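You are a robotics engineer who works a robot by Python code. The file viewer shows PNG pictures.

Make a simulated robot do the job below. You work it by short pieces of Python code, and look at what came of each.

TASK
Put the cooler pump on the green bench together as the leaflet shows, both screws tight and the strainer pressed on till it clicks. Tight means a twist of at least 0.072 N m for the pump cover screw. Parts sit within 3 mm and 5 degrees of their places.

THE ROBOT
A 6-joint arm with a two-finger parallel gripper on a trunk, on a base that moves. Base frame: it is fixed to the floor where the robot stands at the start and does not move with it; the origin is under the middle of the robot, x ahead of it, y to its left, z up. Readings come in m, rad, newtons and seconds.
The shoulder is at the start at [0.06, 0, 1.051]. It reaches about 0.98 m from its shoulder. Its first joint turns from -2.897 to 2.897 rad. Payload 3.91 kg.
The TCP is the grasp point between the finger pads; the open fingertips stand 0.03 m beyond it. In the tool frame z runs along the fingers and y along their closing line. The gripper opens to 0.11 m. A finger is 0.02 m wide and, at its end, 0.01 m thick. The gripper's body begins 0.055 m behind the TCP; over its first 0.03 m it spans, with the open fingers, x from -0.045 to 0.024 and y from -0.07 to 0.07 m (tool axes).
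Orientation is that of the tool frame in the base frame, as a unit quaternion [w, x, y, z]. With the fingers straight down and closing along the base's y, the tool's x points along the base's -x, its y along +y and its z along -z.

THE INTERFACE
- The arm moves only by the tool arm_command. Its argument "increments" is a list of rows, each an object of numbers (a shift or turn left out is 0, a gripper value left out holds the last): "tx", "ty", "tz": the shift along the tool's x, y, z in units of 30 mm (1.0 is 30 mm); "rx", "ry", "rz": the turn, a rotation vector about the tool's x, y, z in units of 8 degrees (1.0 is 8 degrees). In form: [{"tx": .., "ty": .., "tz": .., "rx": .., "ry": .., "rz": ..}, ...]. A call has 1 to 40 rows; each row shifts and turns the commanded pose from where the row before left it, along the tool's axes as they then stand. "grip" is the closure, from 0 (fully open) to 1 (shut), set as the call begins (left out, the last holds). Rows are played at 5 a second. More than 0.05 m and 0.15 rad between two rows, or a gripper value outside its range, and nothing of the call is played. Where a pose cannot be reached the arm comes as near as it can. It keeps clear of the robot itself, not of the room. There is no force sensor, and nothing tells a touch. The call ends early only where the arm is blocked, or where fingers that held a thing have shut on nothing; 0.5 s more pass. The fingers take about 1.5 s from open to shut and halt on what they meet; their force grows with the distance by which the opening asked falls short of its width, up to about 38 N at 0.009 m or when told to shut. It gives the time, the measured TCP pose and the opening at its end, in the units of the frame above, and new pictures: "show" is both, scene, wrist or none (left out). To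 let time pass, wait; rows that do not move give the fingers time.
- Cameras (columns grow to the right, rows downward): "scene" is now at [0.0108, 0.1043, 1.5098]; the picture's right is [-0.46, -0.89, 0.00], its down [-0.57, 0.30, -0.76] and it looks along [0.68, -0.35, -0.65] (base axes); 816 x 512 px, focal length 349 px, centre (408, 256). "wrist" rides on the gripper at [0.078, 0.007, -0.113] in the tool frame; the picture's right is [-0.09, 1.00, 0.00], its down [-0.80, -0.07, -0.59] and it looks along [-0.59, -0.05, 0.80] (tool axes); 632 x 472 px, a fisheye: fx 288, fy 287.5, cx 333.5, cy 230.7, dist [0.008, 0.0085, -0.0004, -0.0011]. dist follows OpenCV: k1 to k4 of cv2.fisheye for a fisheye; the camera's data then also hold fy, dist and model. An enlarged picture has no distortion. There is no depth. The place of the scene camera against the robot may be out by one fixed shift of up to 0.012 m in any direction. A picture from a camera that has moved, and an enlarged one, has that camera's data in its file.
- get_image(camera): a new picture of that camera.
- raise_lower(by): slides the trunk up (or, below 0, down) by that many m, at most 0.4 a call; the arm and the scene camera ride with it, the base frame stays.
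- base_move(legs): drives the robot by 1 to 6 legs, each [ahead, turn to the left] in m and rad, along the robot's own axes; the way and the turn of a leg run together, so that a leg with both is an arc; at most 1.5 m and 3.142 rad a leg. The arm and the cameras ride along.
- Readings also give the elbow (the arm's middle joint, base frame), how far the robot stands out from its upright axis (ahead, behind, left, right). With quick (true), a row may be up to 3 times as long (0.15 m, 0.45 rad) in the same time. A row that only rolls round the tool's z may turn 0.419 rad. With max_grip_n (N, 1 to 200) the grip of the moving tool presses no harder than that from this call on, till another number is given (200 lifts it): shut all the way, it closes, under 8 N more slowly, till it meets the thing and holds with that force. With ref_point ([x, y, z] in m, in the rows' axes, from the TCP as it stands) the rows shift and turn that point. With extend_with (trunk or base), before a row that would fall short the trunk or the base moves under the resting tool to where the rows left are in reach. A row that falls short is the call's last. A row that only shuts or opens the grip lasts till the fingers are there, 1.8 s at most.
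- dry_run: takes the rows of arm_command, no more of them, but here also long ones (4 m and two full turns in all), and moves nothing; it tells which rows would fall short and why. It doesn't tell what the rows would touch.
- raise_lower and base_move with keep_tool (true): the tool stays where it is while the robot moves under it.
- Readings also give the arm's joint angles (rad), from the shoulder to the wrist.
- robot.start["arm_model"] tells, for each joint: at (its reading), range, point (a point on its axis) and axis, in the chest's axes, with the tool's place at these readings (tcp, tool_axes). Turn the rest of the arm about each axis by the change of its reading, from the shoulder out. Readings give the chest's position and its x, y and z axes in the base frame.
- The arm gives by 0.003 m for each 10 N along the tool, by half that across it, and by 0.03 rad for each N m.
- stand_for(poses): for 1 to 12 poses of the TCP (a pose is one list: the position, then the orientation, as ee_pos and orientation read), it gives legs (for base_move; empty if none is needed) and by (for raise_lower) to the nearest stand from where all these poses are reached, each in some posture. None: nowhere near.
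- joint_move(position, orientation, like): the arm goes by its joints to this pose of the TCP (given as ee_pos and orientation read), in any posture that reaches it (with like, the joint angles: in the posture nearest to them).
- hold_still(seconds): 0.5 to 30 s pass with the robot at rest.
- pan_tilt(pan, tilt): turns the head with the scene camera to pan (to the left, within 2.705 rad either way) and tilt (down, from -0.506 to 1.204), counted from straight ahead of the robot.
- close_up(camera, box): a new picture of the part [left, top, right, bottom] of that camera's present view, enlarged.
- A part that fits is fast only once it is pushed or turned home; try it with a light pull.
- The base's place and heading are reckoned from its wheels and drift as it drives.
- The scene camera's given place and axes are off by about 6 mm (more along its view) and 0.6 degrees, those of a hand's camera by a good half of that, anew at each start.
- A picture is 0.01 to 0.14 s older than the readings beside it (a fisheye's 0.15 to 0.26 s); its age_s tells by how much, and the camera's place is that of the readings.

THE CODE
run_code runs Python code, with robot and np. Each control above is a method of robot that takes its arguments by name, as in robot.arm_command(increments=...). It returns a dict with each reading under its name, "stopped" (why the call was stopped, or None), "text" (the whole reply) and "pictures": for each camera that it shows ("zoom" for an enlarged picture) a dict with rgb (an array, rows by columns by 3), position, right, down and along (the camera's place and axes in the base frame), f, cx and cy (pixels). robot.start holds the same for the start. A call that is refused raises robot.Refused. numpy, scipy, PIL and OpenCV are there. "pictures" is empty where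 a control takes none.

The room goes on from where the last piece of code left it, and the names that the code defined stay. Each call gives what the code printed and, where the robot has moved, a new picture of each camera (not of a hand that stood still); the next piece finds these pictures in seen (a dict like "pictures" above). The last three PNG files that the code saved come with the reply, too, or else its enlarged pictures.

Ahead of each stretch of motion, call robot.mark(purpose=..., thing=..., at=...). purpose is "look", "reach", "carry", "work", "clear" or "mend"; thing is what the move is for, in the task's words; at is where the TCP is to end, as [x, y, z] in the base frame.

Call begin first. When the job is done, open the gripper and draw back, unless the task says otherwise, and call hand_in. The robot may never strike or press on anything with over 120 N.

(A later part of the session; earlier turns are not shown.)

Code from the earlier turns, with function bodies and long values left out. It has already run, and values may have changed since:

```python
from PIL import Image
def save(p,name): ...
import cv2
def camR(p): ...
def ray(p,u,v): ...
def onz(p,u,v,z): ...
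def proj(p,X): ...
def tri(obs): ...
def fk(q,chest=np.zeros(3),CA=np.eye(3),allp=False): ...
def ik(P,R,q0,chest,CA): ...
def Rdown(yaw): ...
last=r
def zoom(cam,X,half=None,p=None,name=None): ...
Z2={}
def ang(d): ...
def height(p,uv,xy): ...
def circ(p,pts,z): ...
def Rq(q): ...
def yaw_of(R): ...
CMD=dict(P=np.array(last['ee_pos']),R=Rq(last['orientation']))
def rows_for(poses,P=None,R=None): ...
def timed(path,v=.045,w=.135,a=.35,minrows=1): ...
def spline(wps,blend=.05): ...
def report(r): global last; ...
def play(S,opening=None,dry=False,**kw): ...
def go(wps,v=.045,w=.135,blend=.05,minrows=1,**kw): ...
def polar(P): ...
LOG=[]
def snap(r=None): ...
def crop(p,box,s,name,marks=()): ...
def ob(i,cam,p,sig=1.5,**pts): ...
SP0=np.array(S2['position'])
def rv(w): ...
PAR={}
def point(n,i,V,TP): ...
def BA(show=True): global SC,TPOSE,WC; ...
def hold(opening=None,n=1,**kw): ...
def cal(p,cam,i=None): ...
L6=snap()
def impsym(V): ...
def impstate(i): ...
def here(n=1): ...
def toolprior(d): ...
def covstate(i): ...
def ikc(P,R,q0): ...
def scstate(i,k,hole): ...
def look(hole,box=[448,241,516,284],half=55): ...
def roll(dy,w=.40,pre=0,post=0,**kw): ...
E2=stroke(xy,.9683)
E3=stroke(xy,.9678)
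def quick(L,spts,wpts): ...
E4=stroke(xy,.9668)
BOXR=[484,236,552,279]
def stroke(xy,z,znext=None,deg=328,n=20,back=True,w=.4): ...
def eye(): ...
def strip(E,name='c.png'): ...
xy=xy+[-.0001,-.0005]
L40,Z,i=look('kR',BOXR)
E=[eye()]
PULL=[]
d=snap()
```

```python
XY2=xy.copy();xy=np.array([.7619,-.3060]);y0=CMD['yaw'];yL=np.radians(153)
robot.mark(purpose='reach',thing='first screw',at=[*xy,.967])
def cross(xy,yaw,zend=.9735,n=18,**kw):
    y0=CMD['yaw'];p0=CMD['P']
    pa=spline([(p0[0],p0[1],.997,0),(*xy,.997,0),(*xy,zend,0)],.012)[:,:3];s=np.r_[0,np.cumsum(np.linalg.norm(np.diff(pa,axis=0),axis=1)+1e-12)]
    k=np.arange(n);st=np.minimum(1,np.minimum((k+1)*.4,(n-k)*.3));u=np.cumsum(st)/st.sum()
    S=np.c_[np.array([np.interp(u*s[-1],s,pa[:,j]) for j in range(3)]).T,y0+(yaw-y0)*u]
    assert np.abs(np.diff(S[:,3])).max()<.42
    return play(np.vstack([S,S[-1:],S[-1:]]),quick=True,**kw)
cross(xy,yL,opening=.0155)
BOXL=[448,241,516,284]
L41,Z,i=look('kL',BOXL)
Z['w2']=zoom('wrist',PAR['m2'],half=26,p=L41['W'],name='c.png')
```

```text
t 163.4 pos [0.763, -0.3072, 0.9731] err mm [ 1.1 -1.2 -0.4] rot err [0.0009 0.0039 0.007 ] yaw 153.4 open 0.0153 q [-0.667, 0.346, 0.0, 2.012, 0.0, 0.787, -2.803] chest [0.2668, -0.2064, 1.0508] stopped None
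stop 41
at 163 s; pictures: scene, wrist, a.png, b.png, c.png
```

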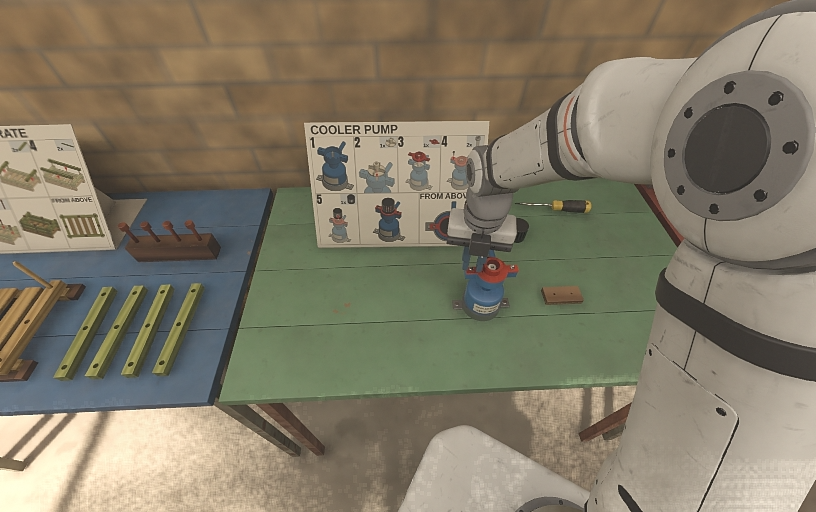

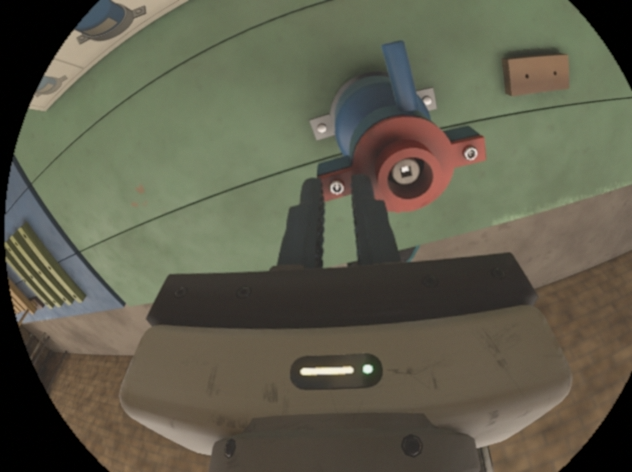

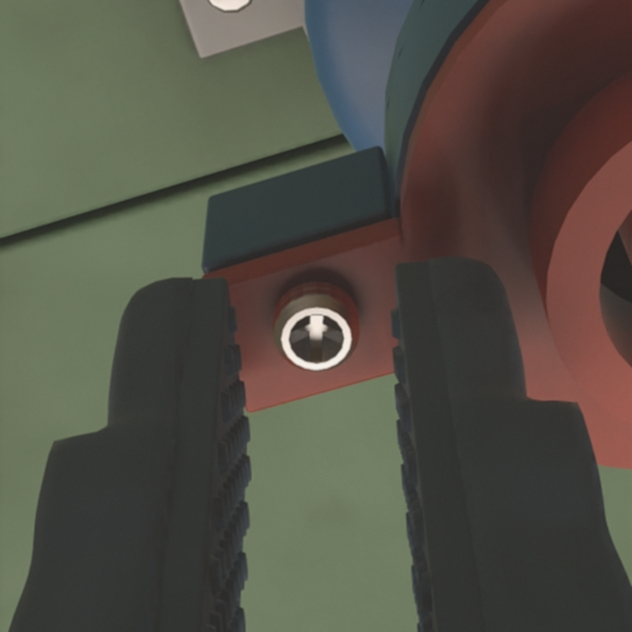

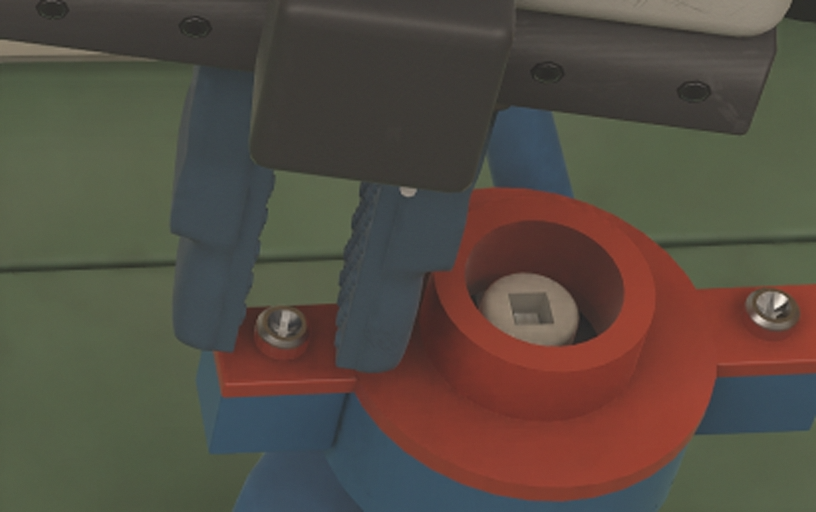

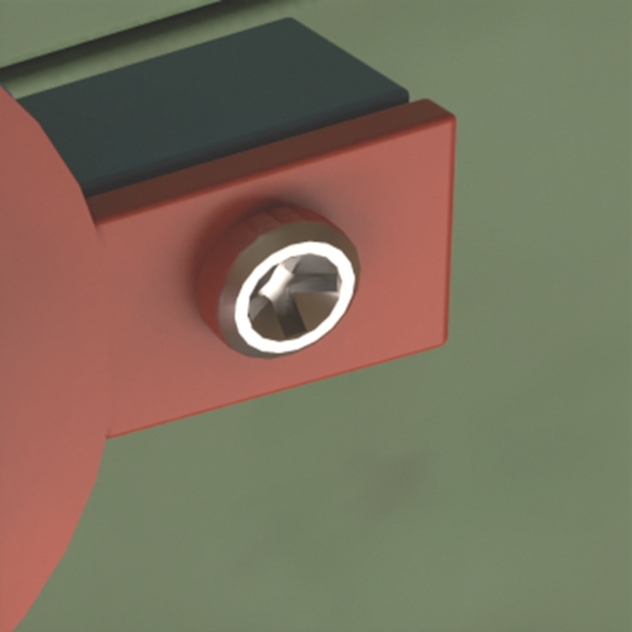

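```python
ps=cal(Z['s'],'s');z1=height(ps,(283.5,322.5),PAR['m1']);z2=height(ps,(774.5,304),PAR['m2']);print(z1,z2,(L41['S']['position']-SP0)*1e3,last['robot x, y, heading'])
P=quick(L41,dict(t_b1=(694,91),t_b2=(547.5,72),t_b3=(195,27),t_b4=(52,8.5)),[(np.r_[PAR['m1'][:2],z1[0]],(316.7,338.5))]);print(P-PAR['m1'])
crop(Z['s'],(235,285,335,375),6,'a.png');crop(Z['s'],(716,267,816,357),6,'b.png')
```

```text
(np.float64(0.9408111364918476), np.float64(0.0001436213261412387)) (np.float64(0.9407818083473438), np.float64(0.00031618698491491854)) [0.4 0.  0. ] [0.2658, -0.2073, -0.795]
true [ 0.7618 -0.3062  0.9735] true-cmd [-0.0731 -0.2391  0.0427] tips above cover 7.06 res 0.8
[-0.0003 -0.0001  0.0297]
at 163 s; pictures: a.png, b.png
```

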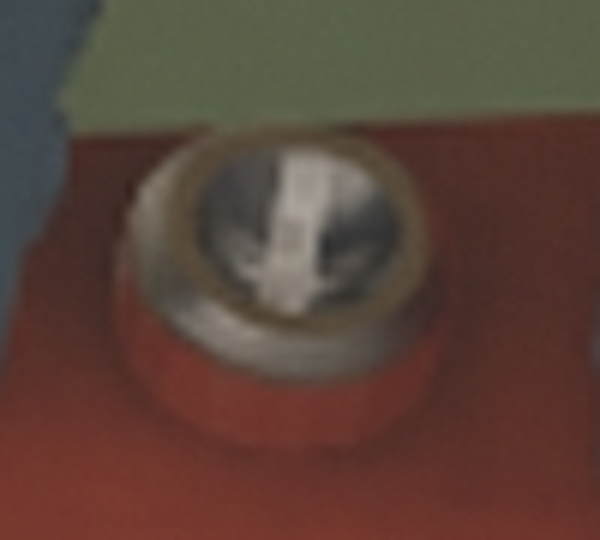

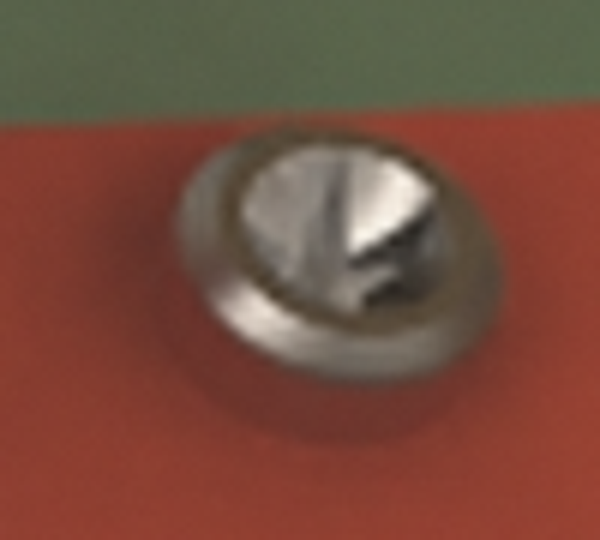

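```python
xy=xy+[.0001,.0001]
play(np.array([(*xy,z,yL) for z in (.9715,.9685,.9669,.9669)]))
robot.mark(purpose='work',thing='first screw',at=[*xy,.967])
hold(0.,max_grip_n=7);E=[eye()]
L42,Z,i=look('kL',BOXL)
roll(np.radians(-85),w=.3,post=1);E.append(eye())
strip(E)
```

```text
t 164.3 pos [0.762, -0.3061, 0.9685] err mm [ 0.  -0.2  1.6] rot err [0.0009 0.0039 0.007 ] yaw 153.4 open 0.0153 q [-0.667, 0.354, 0.0, 2.019, 0.0, 0.771, -2.801] chest [0.2665, -0.2064, 1.0509] stopped None
t 165.1 pos [0.7623, -0.3062, 0.9681] err mm [ 0.3 -0.3  1.2] rot err [0.0009 0.0039 0.007 ] yaw 153.4 open 0.0083 q [-0.667, 0.354, 0.0, 2.019, 0.0, 0.771, -2.801] chest [0.2666, -0.2064, 1.0509] stopped None
stop 42
t 166.9 pos [0.7616, -0.3055, 0.9672] err mm [-0.4  0.4  0.3] rot err [ 0.005  -0.0039  0.0025] yaw 68.14 open 0.0083 q [-0.665, 0.353, 0.0, 2.023, 0.005, 0.761, -1.319] chest [0.2666, -0.2061, 1.0509] stopped None
at 167 s; pictures: scene, wrist, a.png, b.png, c.png
```

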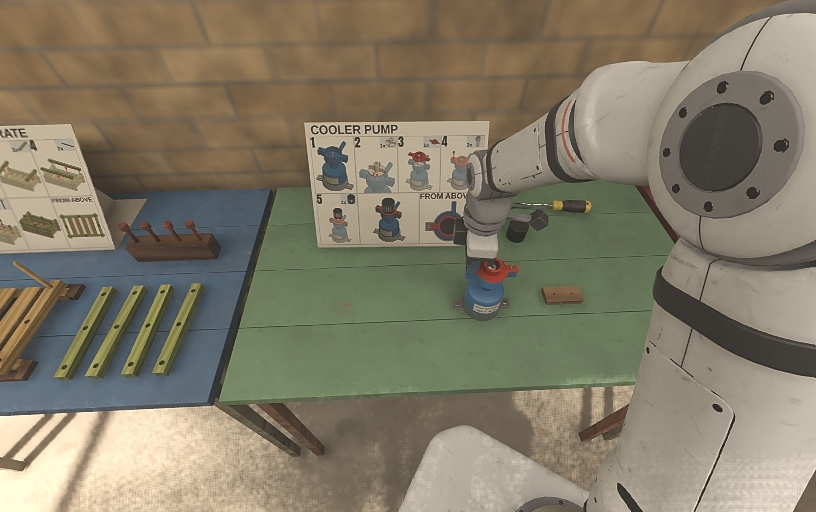

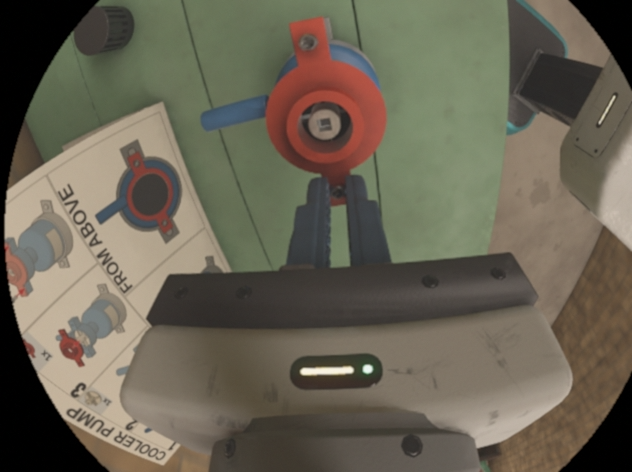

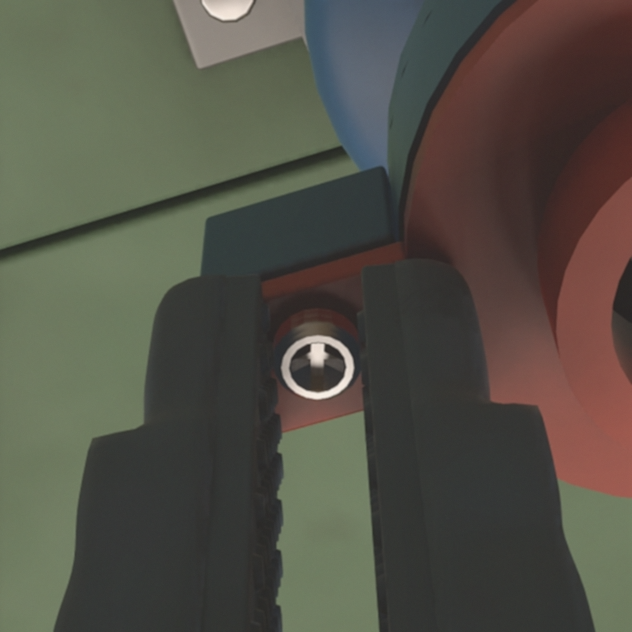

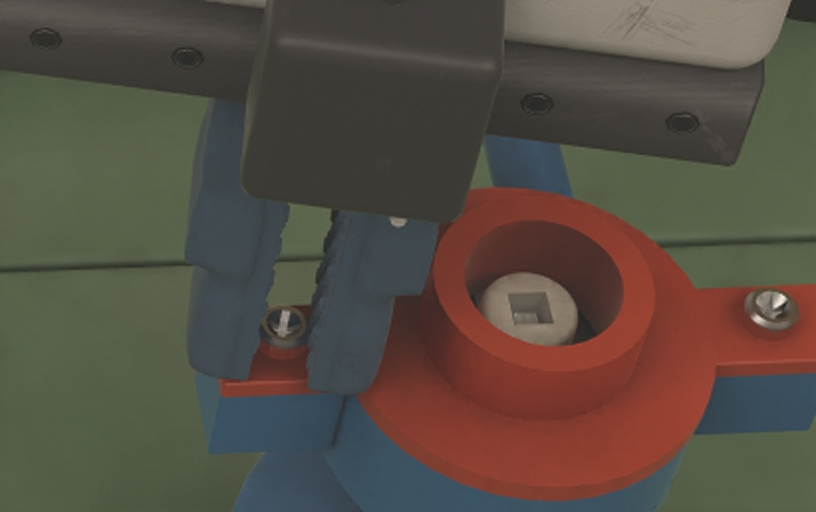

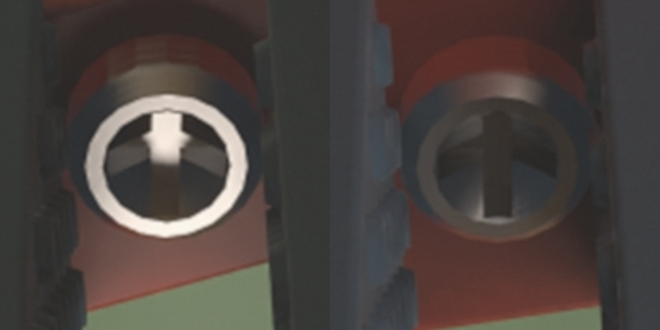

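```python
roll(np.radians(-70),w=.3,post=1);E.append(eye())
strip(E)
```

```text
t 168.5 pos [0.7621, -0.3059, 0.9676] err mm [0.1 0.  0.7] rot err [0.     0.002  0.0009] yaw -1.95 open 0.0082 q [-0.667, 0.356, 0.0, 2.018, 0.002, 0.771, -0.093] chest [0.2665, -0.2064, 1.0509] stopped None
at 168 s; pictures: scene, wrist, c.png
```

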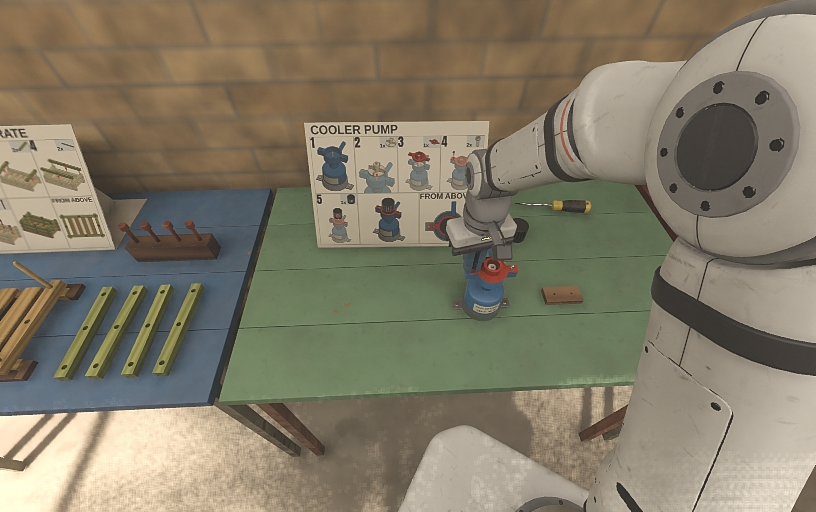

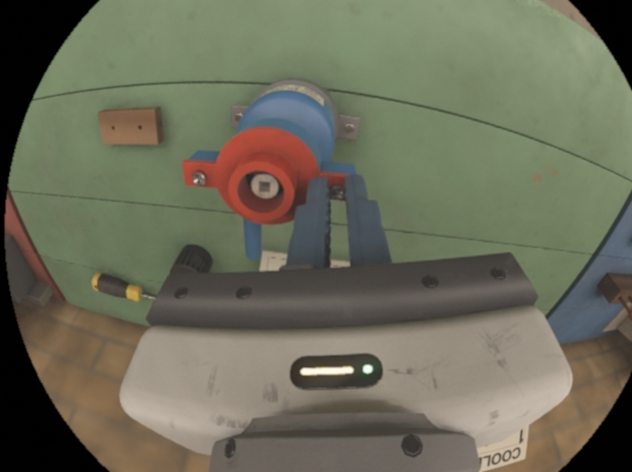

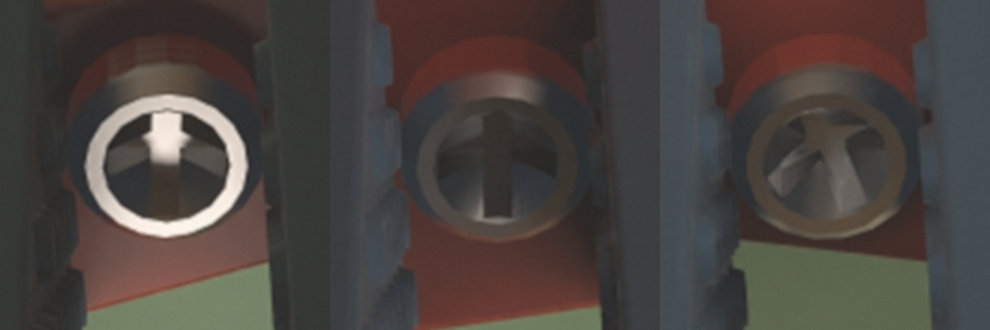

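```python
def eye2():
    z=robot.close_up(camera='wrist',box=[312,175,364,214])['pictures']['zoom']
    return dict(z=z,yaw=yaw_of(Rq(last['orientation'])),open=last['opening'])
def rect(e,uv=None,zt=.0267,n=330):
    """head seen from straight above, base x up, base y left"""
    p=cal(e['z'],'w');c=onz(p,*(uv or (311.5,311)),zt)
    g=np.linspace(.0055,-.0055,n);X,Y=np.meshgrid(g,g,indexing='ij');W=np.c_[X.ravel(),Y.ravel(),0*X.ravel()]@Rdown(e['yaw'])+c
    m=proj(p,W).reshape(n,n,2).astype(np.float32)
    a=cv2.remap(np.asarray(e['z']['rgb']).astype(np.uint8),m[...,0],m[...,1],cv2.INTER_CUBIC)
    return np.clip(255*(a/255.)**.8*1.3,0,255).astype(np.uint8)
G=[eye2()]
hold(0.,n=3,max_grip_n=20);G.append(eye2())
roll(np.radians(-45),w=.2,post=1);G.append(eye2())
Image.fromarray(np.hstack([rect(e) for e in G])).save('b.png');strip([e['z']['rgb'][200:420,200:420] for e in G])
```

```text
t 169.1 pos [0.7627, -0.3063, 0.9676] err mm [ 0.7 -0.4  0.7] rot err [ 0.002   0.002  -0.0011] yaw -2.06 open 0.0075 q [-0.667, 0.356, 0.0, 2.018, 0.002, 0.771, -0.093] chest [0.2665, -0.2064, 1.0509] stopped None
t 170.7 pos [0.7625, -0.3066, 0.9678] err mm [ 0.5 -0.7  0.9] rot err [ 0.0034  0.0029 -0.0005] yaw -47.03 open 0.0074 q [-0.667, 0.356, 0.0, 2.016, 0.0, 0.773, 0.696] chest [0.2665, -0.2066, 1.0508] stopped None
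at 171 s; pictures: scene, wrist, b.png, c.png
```

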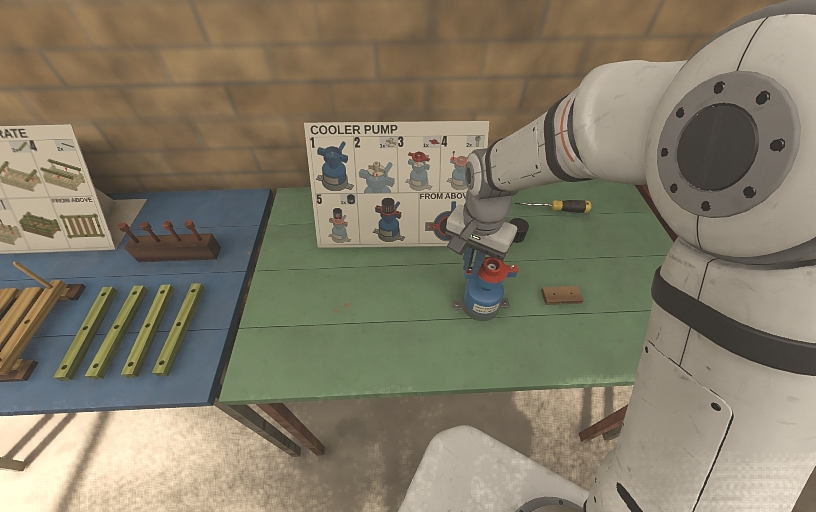

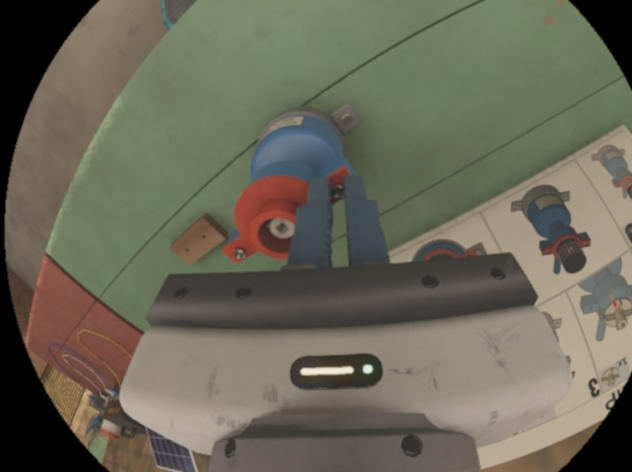

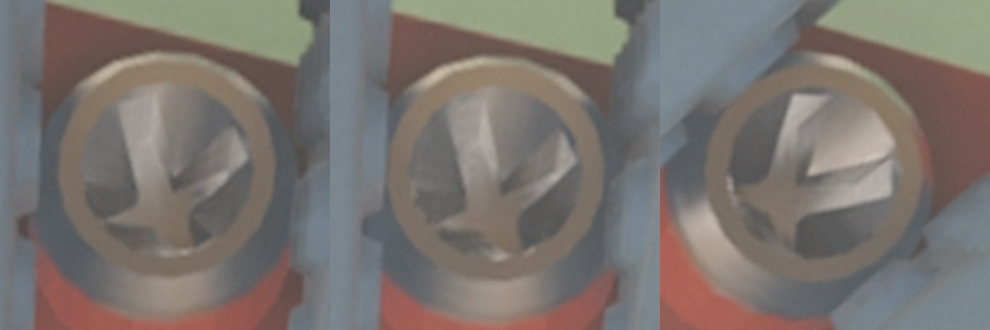

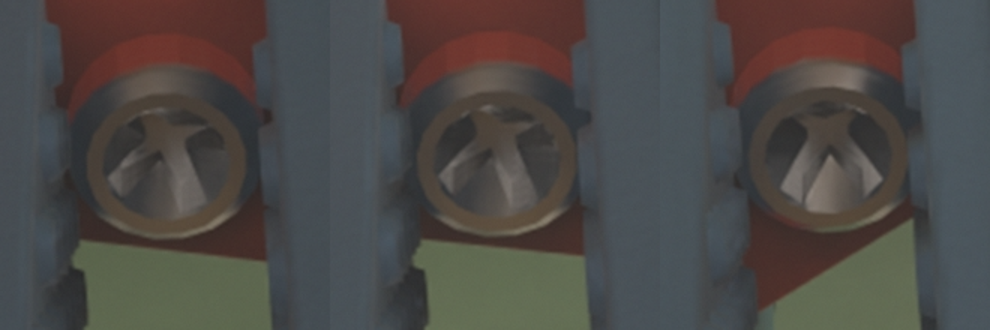

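```python
hold(0.,n=3,max_grip_n=200);G.append(eye2())
roll(np.radians(-45),w=.2,post=1);G.append(eye2())
Image.fromarray(np.hstack([rect(e) for e in G[2:]])).save('b.png');strip([e['z']['rgb'][200:420,200:420] for e in G[2:]])
```

```text
t 171.3 pos [0.7625, -0.3066, 0.9678] err mm [ 0.5 -0.7  0.9] rot err [-0.0002  0.0045 -0.0023] yaw -47.13 open 0.0074 q [-0.667, 0.356, 0.0, 2.016, -0.002, 0.773, 0.698] chest [0.2665, -0.2066, 1.0508] stopped None
t 172.9 pos [0.7622, -0.3059, 0.9678] err mm [0.2 0.  0.9] rot err [0.0029 0.0028 0.001 ] yaw -91.95 open 0.0079 q [-0.668, 0.354, 0.0, 2.018, 0.0, 0.771, 1.48] chest [0.2664, -0.2067, 1.0508] stopped None
at 173 s; pictures: scene, wrist, b.png, c.png
```

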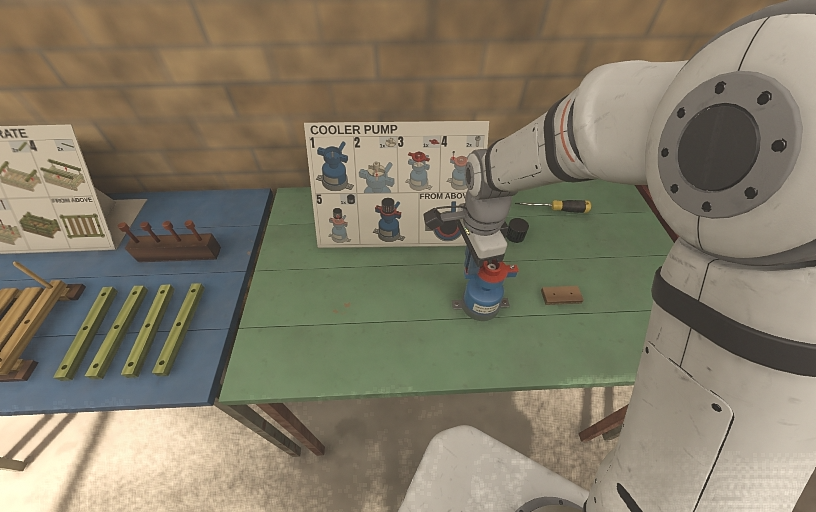

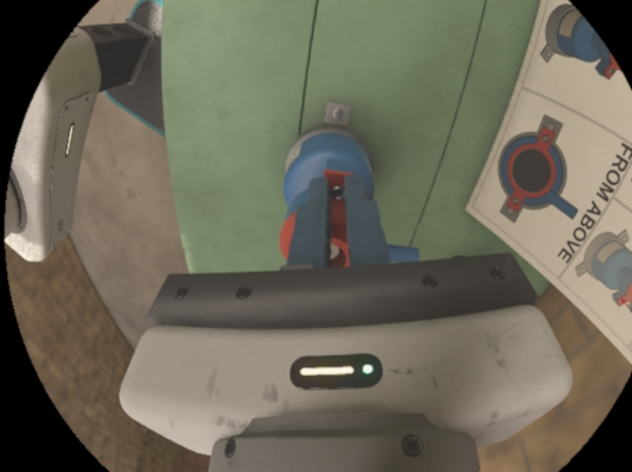

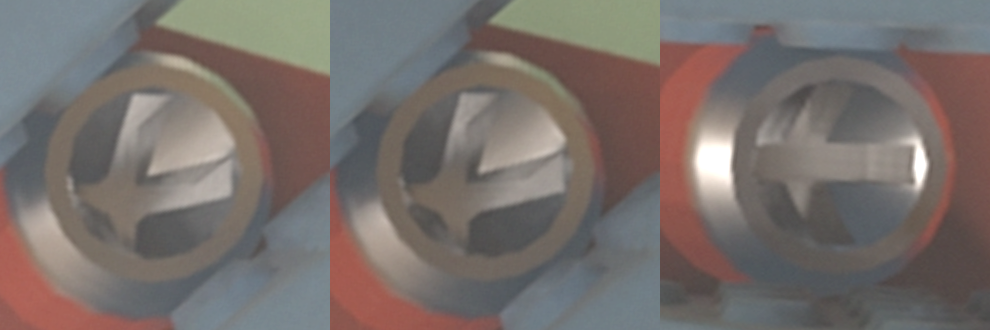

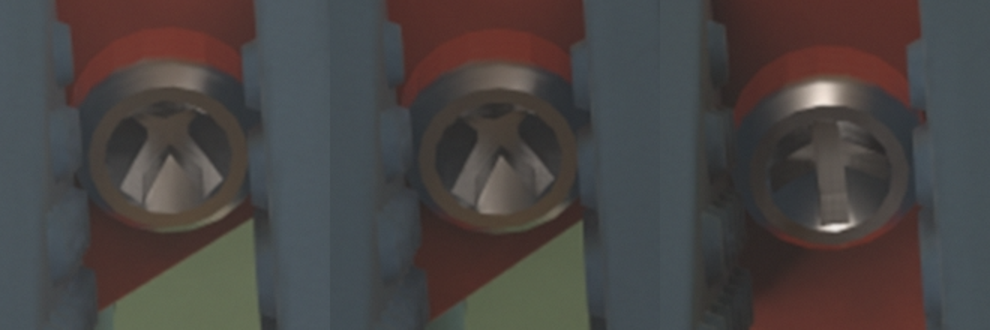

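```python
r=hold(0.,n=3,max_grip_n=37);G.append(eye2());print(r['text'])
strip([e['z']['rgb'][200:420,200:420] for e in G[-2:]])
```

```text
t 173.6 pos [0.7622, -0.3058, 0.9678] err mm [0.2 0.1 0.9] rot err [0.     0.0028 0.001 ] yaw -91.94 open 0.0078 q [-0.668, 0.354, 0.0, 2.019, -0.002, 0.771, 1.482] chest [0.2665, -0.2066, 1.0508] stopped None
time_s: 173.6
ee_pos: [0.7622, -0.3058, 0.9678]
orientation: [-0.001, 0.719, 0.695, -0.001]
opening: 0.0078
joint angles: [-0.668, 0.354, 0.0, 2.019, -0.002, 0.771, 1.482]
elbow: [0.4787, -0.2696, 1.4118]
joints allow a turn about the tool's z of: [1.396, -4.363]
trunk travel left (down, up): [-0.475, 0.135]
robot x, y, heading: [0.2658, -0.2073, -0.795]
stands out: [0.48, 0.26, 0.371, 0.263]
chest position: [0.2665, -0.2066, 1.0508]
chest axes: [[0.7025, -0.7117, -0.0001], [0.7117, 0.7025, 0.0002], [0.0, -0.0002, 1.0]]
head pan, tilt: [0.501, 0.901]
at 174 s; pictures: scene, wrist, c.png
```

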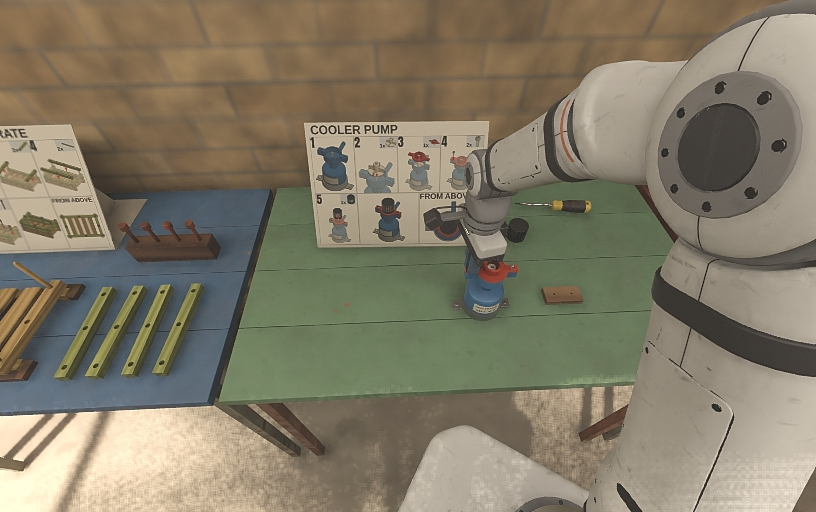

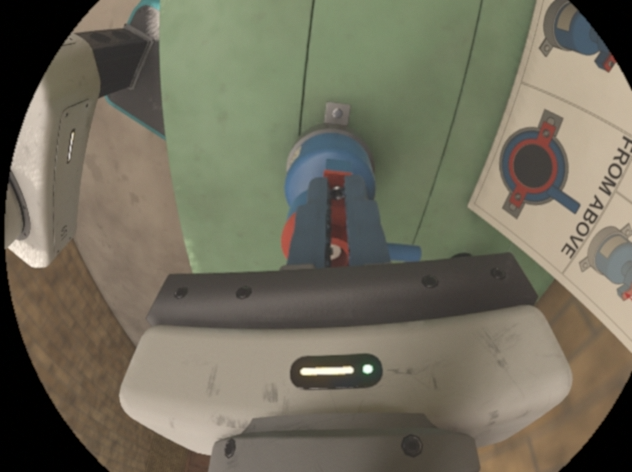

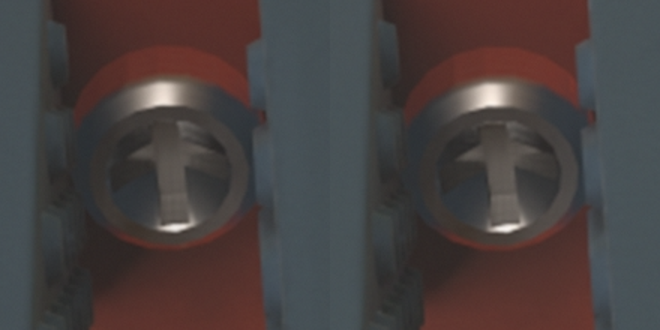

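```python
roll(np.radians(-75),w=.2,post=2,max_grip_n=200);G.append(eye2())
Image.fromarray(np.hstack([rect(e) for e in G[-2:]])).save('a.png')
E=[eye()];PULL=[]
def pullsnap():
    d=snap();d['contact']=True;d['Z']['s']=robot.close_up(camera='scene',box=BOXL)['pictures']['zoom'];PULL.append(d)
    print('sway',(d['S']['position']-SP0)*1e3,'cam z',d['W']['position'][2]-.1133,'axes',last['chest axes'][2])
pullsnap()
play(np.array([(*xy,z,CMD['yaw']) for z in (.969,.971,.973,.9735,.9735,.9735,.9735)]));E.append(eye());pullsnap()
strip(E);save(PULL[-1]['Z']['s'],'b.png')
```

```text
t 175.9 pos [0.7626, -0.3061, 0.9678] err mm [ 0.6 -0.2  0.9] rot err [ 0.0024 -0.0037  0.0017] yaw -166.9 open 0.0075 q [-0.665, 0.353, 0.0, 2.021, 0.003, 0.766, 2.784] chest [0.2666, -0.2065, 1.0509] stopped None
sway [ 0.2 -0.1  0.1] cam z 0.9681 axes [0.0001, -0.0001, 1.0]
t 177.4 pos [0.7632, -0.3054, 0.9759] err mm [1.2 0.5 2.4] rot err [ 0.0042 -0.0015  0.0037] yaw -166.79 open 0.0006 q [-0.665, 0.342, 0.0, 2.012, 0.005, 0.785, 2.78] chest [0.2668, -0.2064, 1.051] stopped stopped in row 7: the held thing left the tool; the commanded pose is now the measured one
time_s: 177.4
ee_pos: [0.7632, -0.3054, 0.9759]
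orientation: [-0.002, 0.993, 0.115, 0.001]
opening: 0.0006
joint angles: [-0.665, 0.342, 0.0, 2.012, 0.005, 0.785, 2.78]
elbow: [0.4749, -0.268, 1.4142]
joints allow a turn about the tool's z of: [0.175, -5.76]
trunk travel left (down, up): [-0.476, 0.134]
robot x, y, heading: [0.2658, -0.2073, -0.795]
stands out: [0.492, 0.26, 0.373, 0.263]
chest position: [0.2668, -0.2064, 1.051]
chest axes: [[0.7025, -0.7117, -0.0003], [0.7117, 0.7025, -0.0002], [0.0003, -0.0001, 1.0]]
head pan, tilt: [0.501, 0.901]
stopped in row 7: the held thing left the tool; the commanded pose is now the measured one
sway [ 0.5 -0.1  0.2] cam z 0.9754 axes [0.0003, -0.0001, 1.0]
at 177 s; pictures: scene, wrist, a.png, c.png, b.png
```

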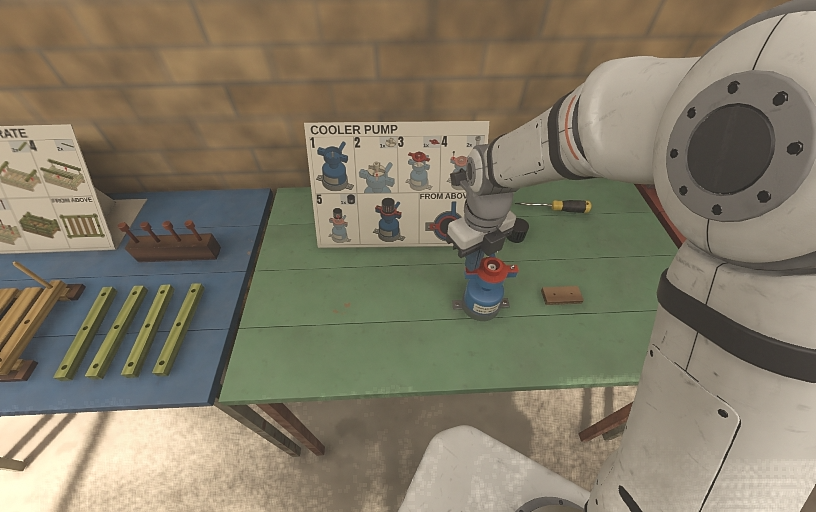

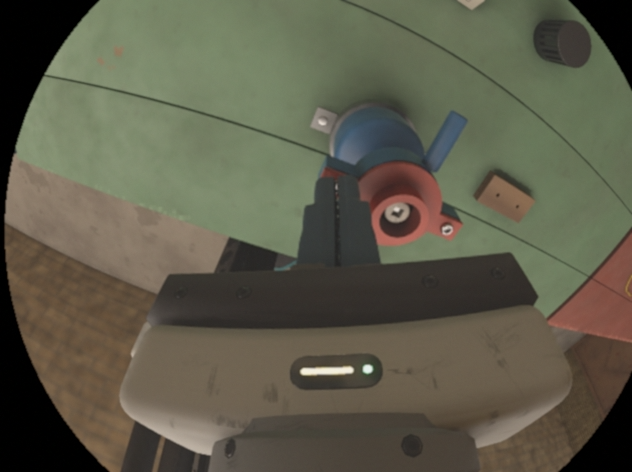

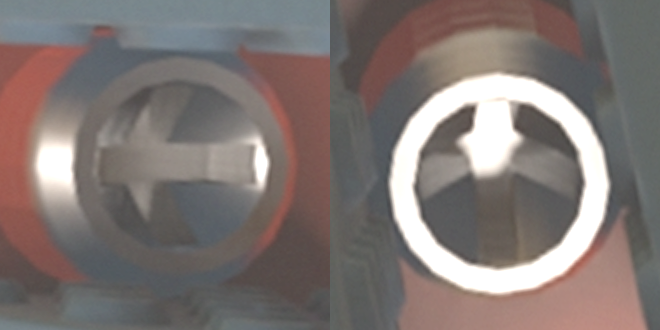

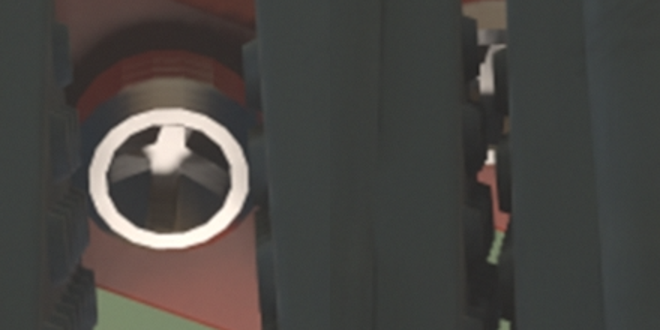

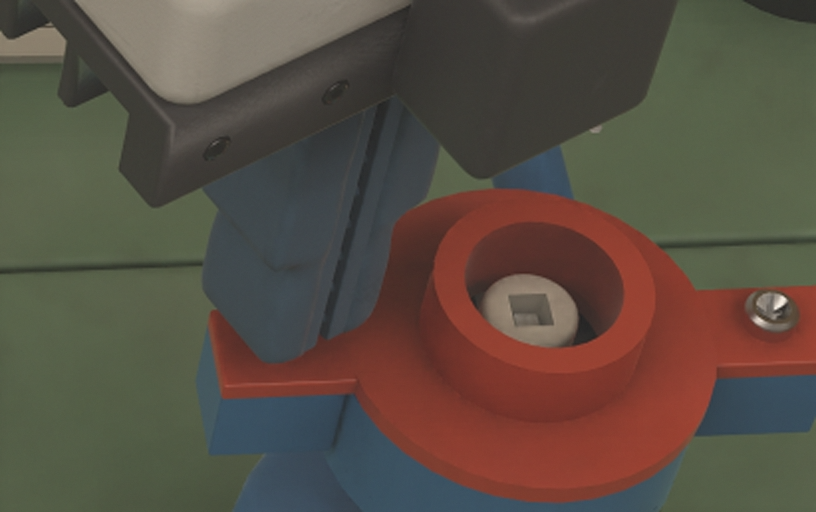

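```python
CMD.update(P=np.array(last['ee_pos']))
def shift(a,b,box):
    A=cv2.cvtColor(np.asarray(a).astype(np.uint8),cv2.COLOR_RGB2GRAY)[box[1]:box[3],box[0]:box[2]].astype(np.float32)
    B=cv2.cvtColor(np.asarray(b).astype(np.uint8),cv2.COLOR_RGB2GRAY)[box[1]:box[3],box[0]:box[2]].astype(np.float32)
    M=np.eye(2,3,dtype=np.float32);cc,M=cv2.findTransformECC(A,B,M,cv2.MOTION_TRANSLATION,(3,100,1e-6),None,3);return M[:,2].round(2),round(cc,3)
def edges(img):
    a=np.asarray(img).astype(float)[186:204].mean(0);g=np.abs(np.diff(cv2.GaussianBlur(a[None],(0,0),1.2)[0],axis=0)).sum(1);o=[]
    for lo,hi in ((218,245),(360,386)):
        k=lo+np.argmax(g[lo:hi]);o.append(k+.5*(g[k-1]-g[k+1])/(g[k-1]-2*g[k]+g[k+1]))
    return np.round(o,2),round((o[1]-o[0]),2)
for j,e in enumerate(G): print(j,e['open'],edges(e['z']['rgb']))
for e in (E2,E3,E4): print(edges(e['rgb']))
Image.fromarray(np.hstack([G[2]['z']['rgb'],G[3]['z']['rgb']]).astype(np.uint8)).save('a.png')
save(Z2['driver'],'b.png');save(L6['Z']['driver'],'c.png')
```

```text
0 0.0082 (array([228.34, 375.25]), np.float64(146.91))
1 0.0075 (array([235.8 , 367.97]), np.float64(132.16))
2 0.0074 (array([235.29, 367.88]), np.float64(132.59))
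3 0.0074 (array([235.76, 367.47]), np.float64(131.71))
4 0.0079 (array([232.02, 371.16]), np.float64(139.14))
5 0.0078 (array([232.68, 370.64]), np.float64(137.96))
6 0.0075 (array([235.38, 368.18]), np.float64(132.81))
(array([233.05, 370.86]), np.float64(137.81))
(array([234.48, 368.99]), np.float64(134.51))
(array([232.31, 371.28]), np.float64(138.97))
at 177 s; pictures: a.png, b.png, c.png
```

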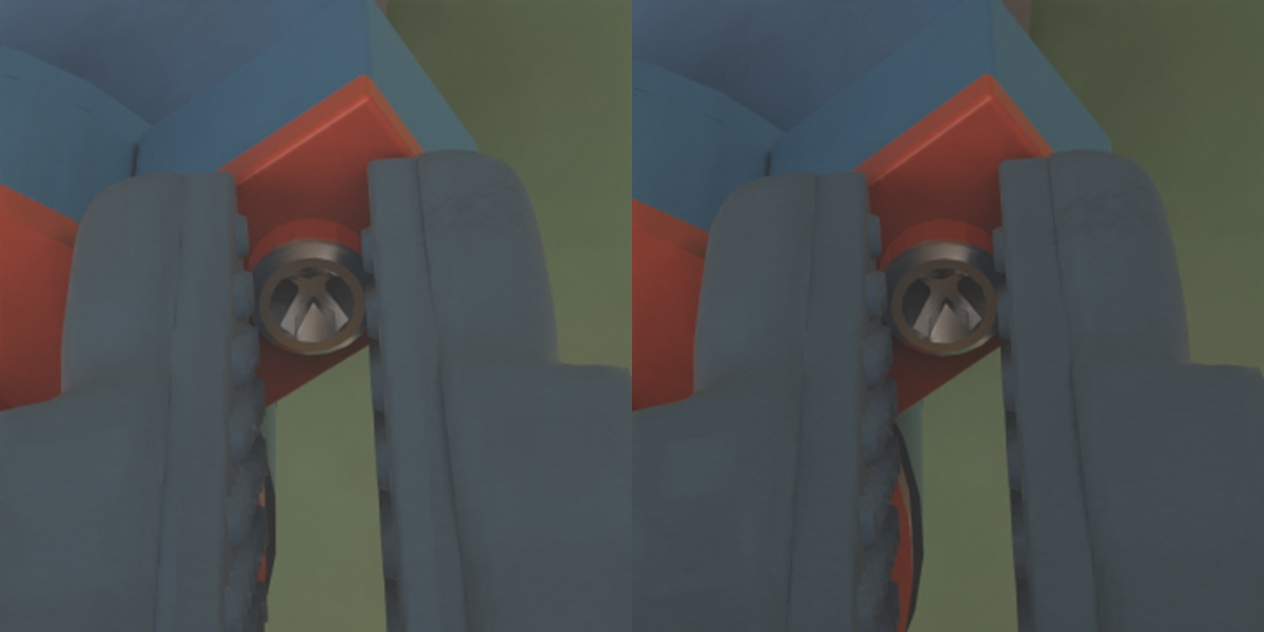

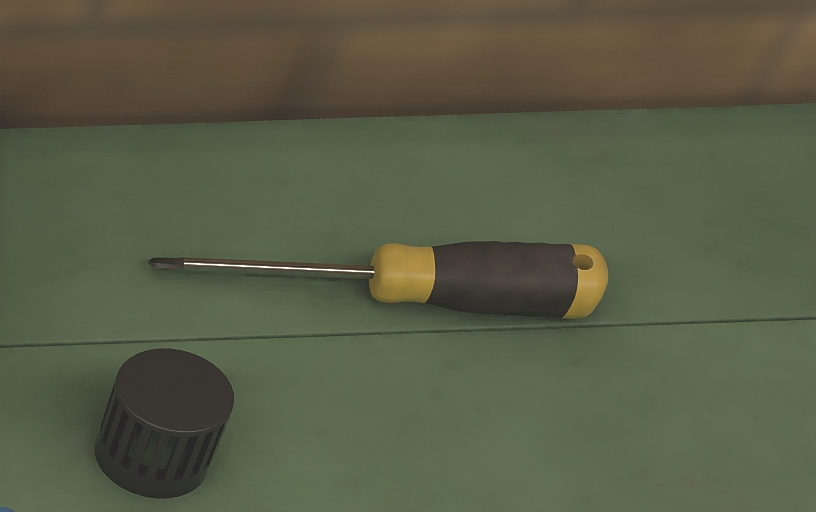

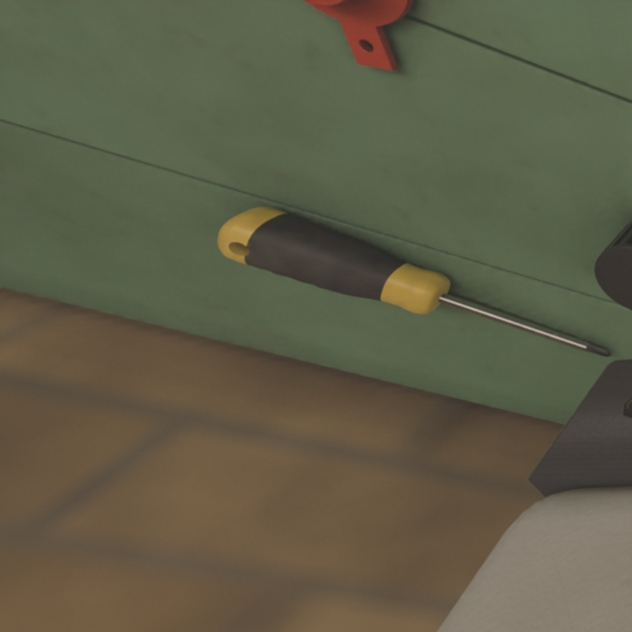

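```python
P0,R0=toolprior(LOG[-1]);CMD.update(P=P0-[.0005,-.0003,0],R=R0,yaw=yaw_of(R0));print(CMD['P'],np.degrees(CMD['yaw']))
robot.mark(purpose='work',thing='first screw',at=[*xy,.967])
xy=np.array([.7620,-.3059]);y0=CMD['yaw'];y3=np.radians(-120)
zs=[.9755,.975,.9735,.9715,.9695,.968,.967]
play(np.array([(*xy,z,y0+(y3-y0)*(j+1)/7) for j,z in enumerate(zs)]+[(*xy,.967,y3)]),opening=.015)
L43,Z,i=look('kL',BOXL)
```

```text
[ 0.7617 -0.3058  0.9755] -166.82093775941348
t 179.2 pos [0.7643, -0.3068, 0.9662] err mm [ 2.3 -0.9 -0.8] rot err [-0.0062 -0.0013  0.0028] yaw -119.84 open 0.0149 q [-0.667, 0.356, 0.0, 2.018, -0.007, 0.766, 1.972] chest [0.2666, -0.2064, 1.0509] stopped None
stop 45
at 179 s; pictures: scene, wrist, a.png, b.png
```

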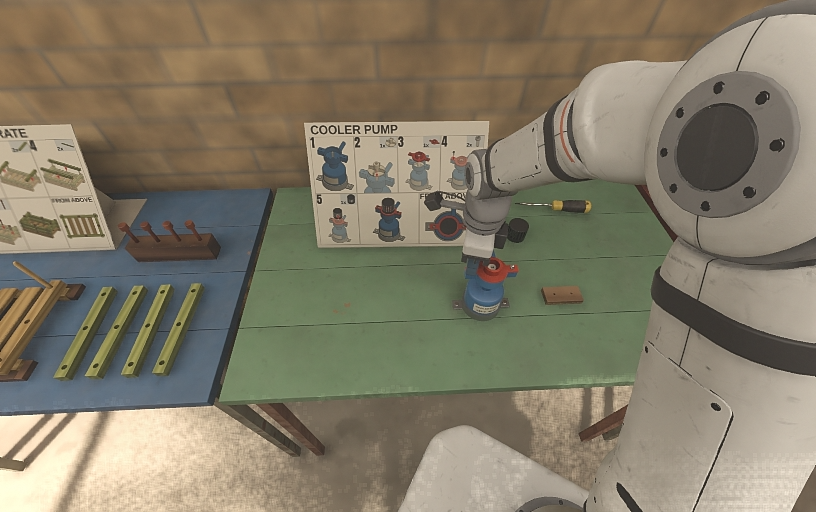

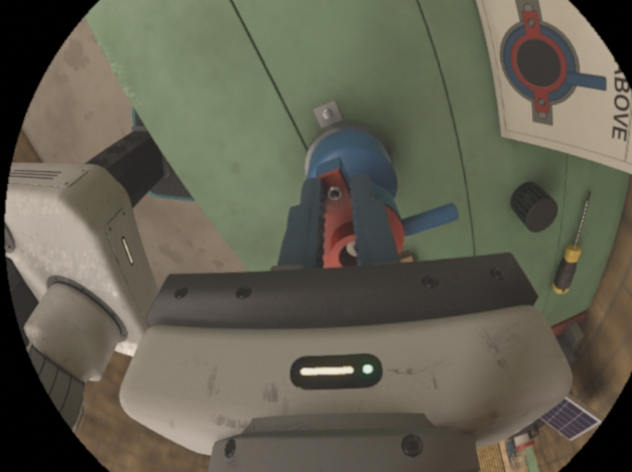

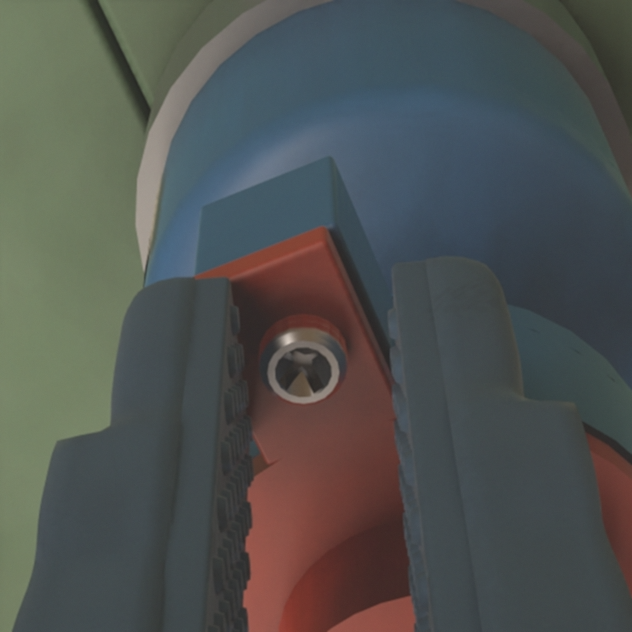

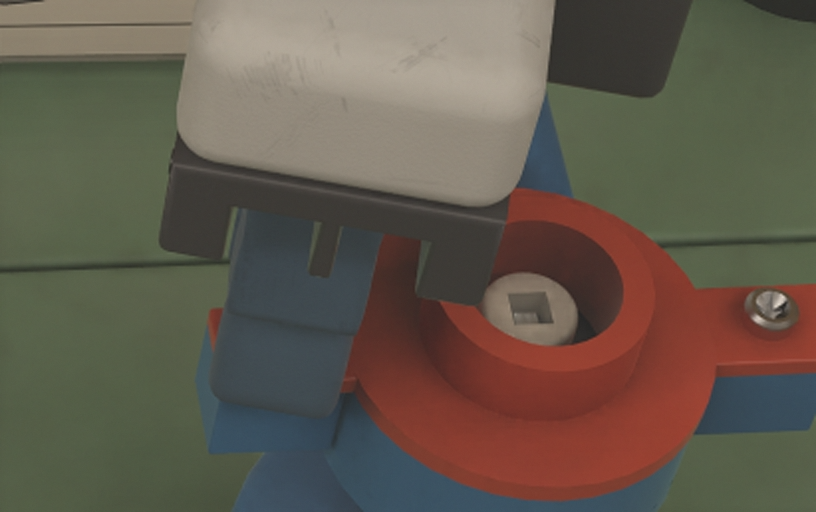

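```python
xy=xy+[-.0010,.0006]
play(np.array([(*xy,.967,y3)]*5),opening=0.,max_grip_n=200);H=[eye2()]
roll(np.radians(-55),w=.15,post=3);H.append(eye2())
PULL=[];pullsnap()
tx=CMD['R'][:2,0];print(tx)
play(np.array([(*(xy+tx*s),.967,CMD['yaw']) for s in (.0012,.0024,.0036,.0045,.0045,.0045,.0045)]));H.append(eye2());pullsnap()
Image.fromarray(np.hstack([rect(e) for e in [G[5]]+H])).save('a.png');strip([e['z']['rgb'][200:420,200:420] for e in H]);save(PULL[-1]['Z']['s'],'b.png')
for e in H: print(edges(e['z']['rgb']))
```

```text
t 180.3 pos [0.7624, -0.3052, 0.9671] err mm [1.4 0.1 0.1] rot err [-0.0035 -0.002   0.0028] yaw -119.84 open 0.0073 q [-0.67, 0.353, 0.0, 2.021, -0.007, 0.766, 1.974] chest [0.2665, -0.2064, 1.0509] stopped None
t 182.6 pos [0.7627, -0.3056, 0.9674] err mm [ 1.7 -0.3  0.4] rot err [-0.004  -0.0002  0.0008] yaw -174.96 open 0.0074 q [-0.668, 0.354, 0.0, 2.018, -0.003, 0.771, 2.932] chest [0.2664, -0.2063, 1.0509] stopped None
sway [-0.2  0.1  0. ] cam z 0.9664000000000001 axes [-0.0002, 0.0001, 1.0]
[0.9962 0.0872]
t 184.1 pos [0.7618, -0.3069, 0.9681] err mm [-3.7 -2.   1.1] rot err [-0.0026  0.0139 -0.0012] yaw -175.07 open 0.0074 q [-0.67, 0.363, 0.0, 2.005, -0.009, 0.787, 2.939] chest [0.264, -0.2066, 1.0512] stopped None
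sway [-1.5 -0.2  0.2] cam z 0.9666000000000001 axes [-0.0011, -0.0002, 1.0]
(array([236.4 , 366.91]), np.float64(130.51))
(array([236.79, 367.08]), np.float64(130.28))
(array([236.76, 367.1 ]), np.float64(130.34))
at 184 s; pictures: scene, wrist, a.png, c.png, b.png
```

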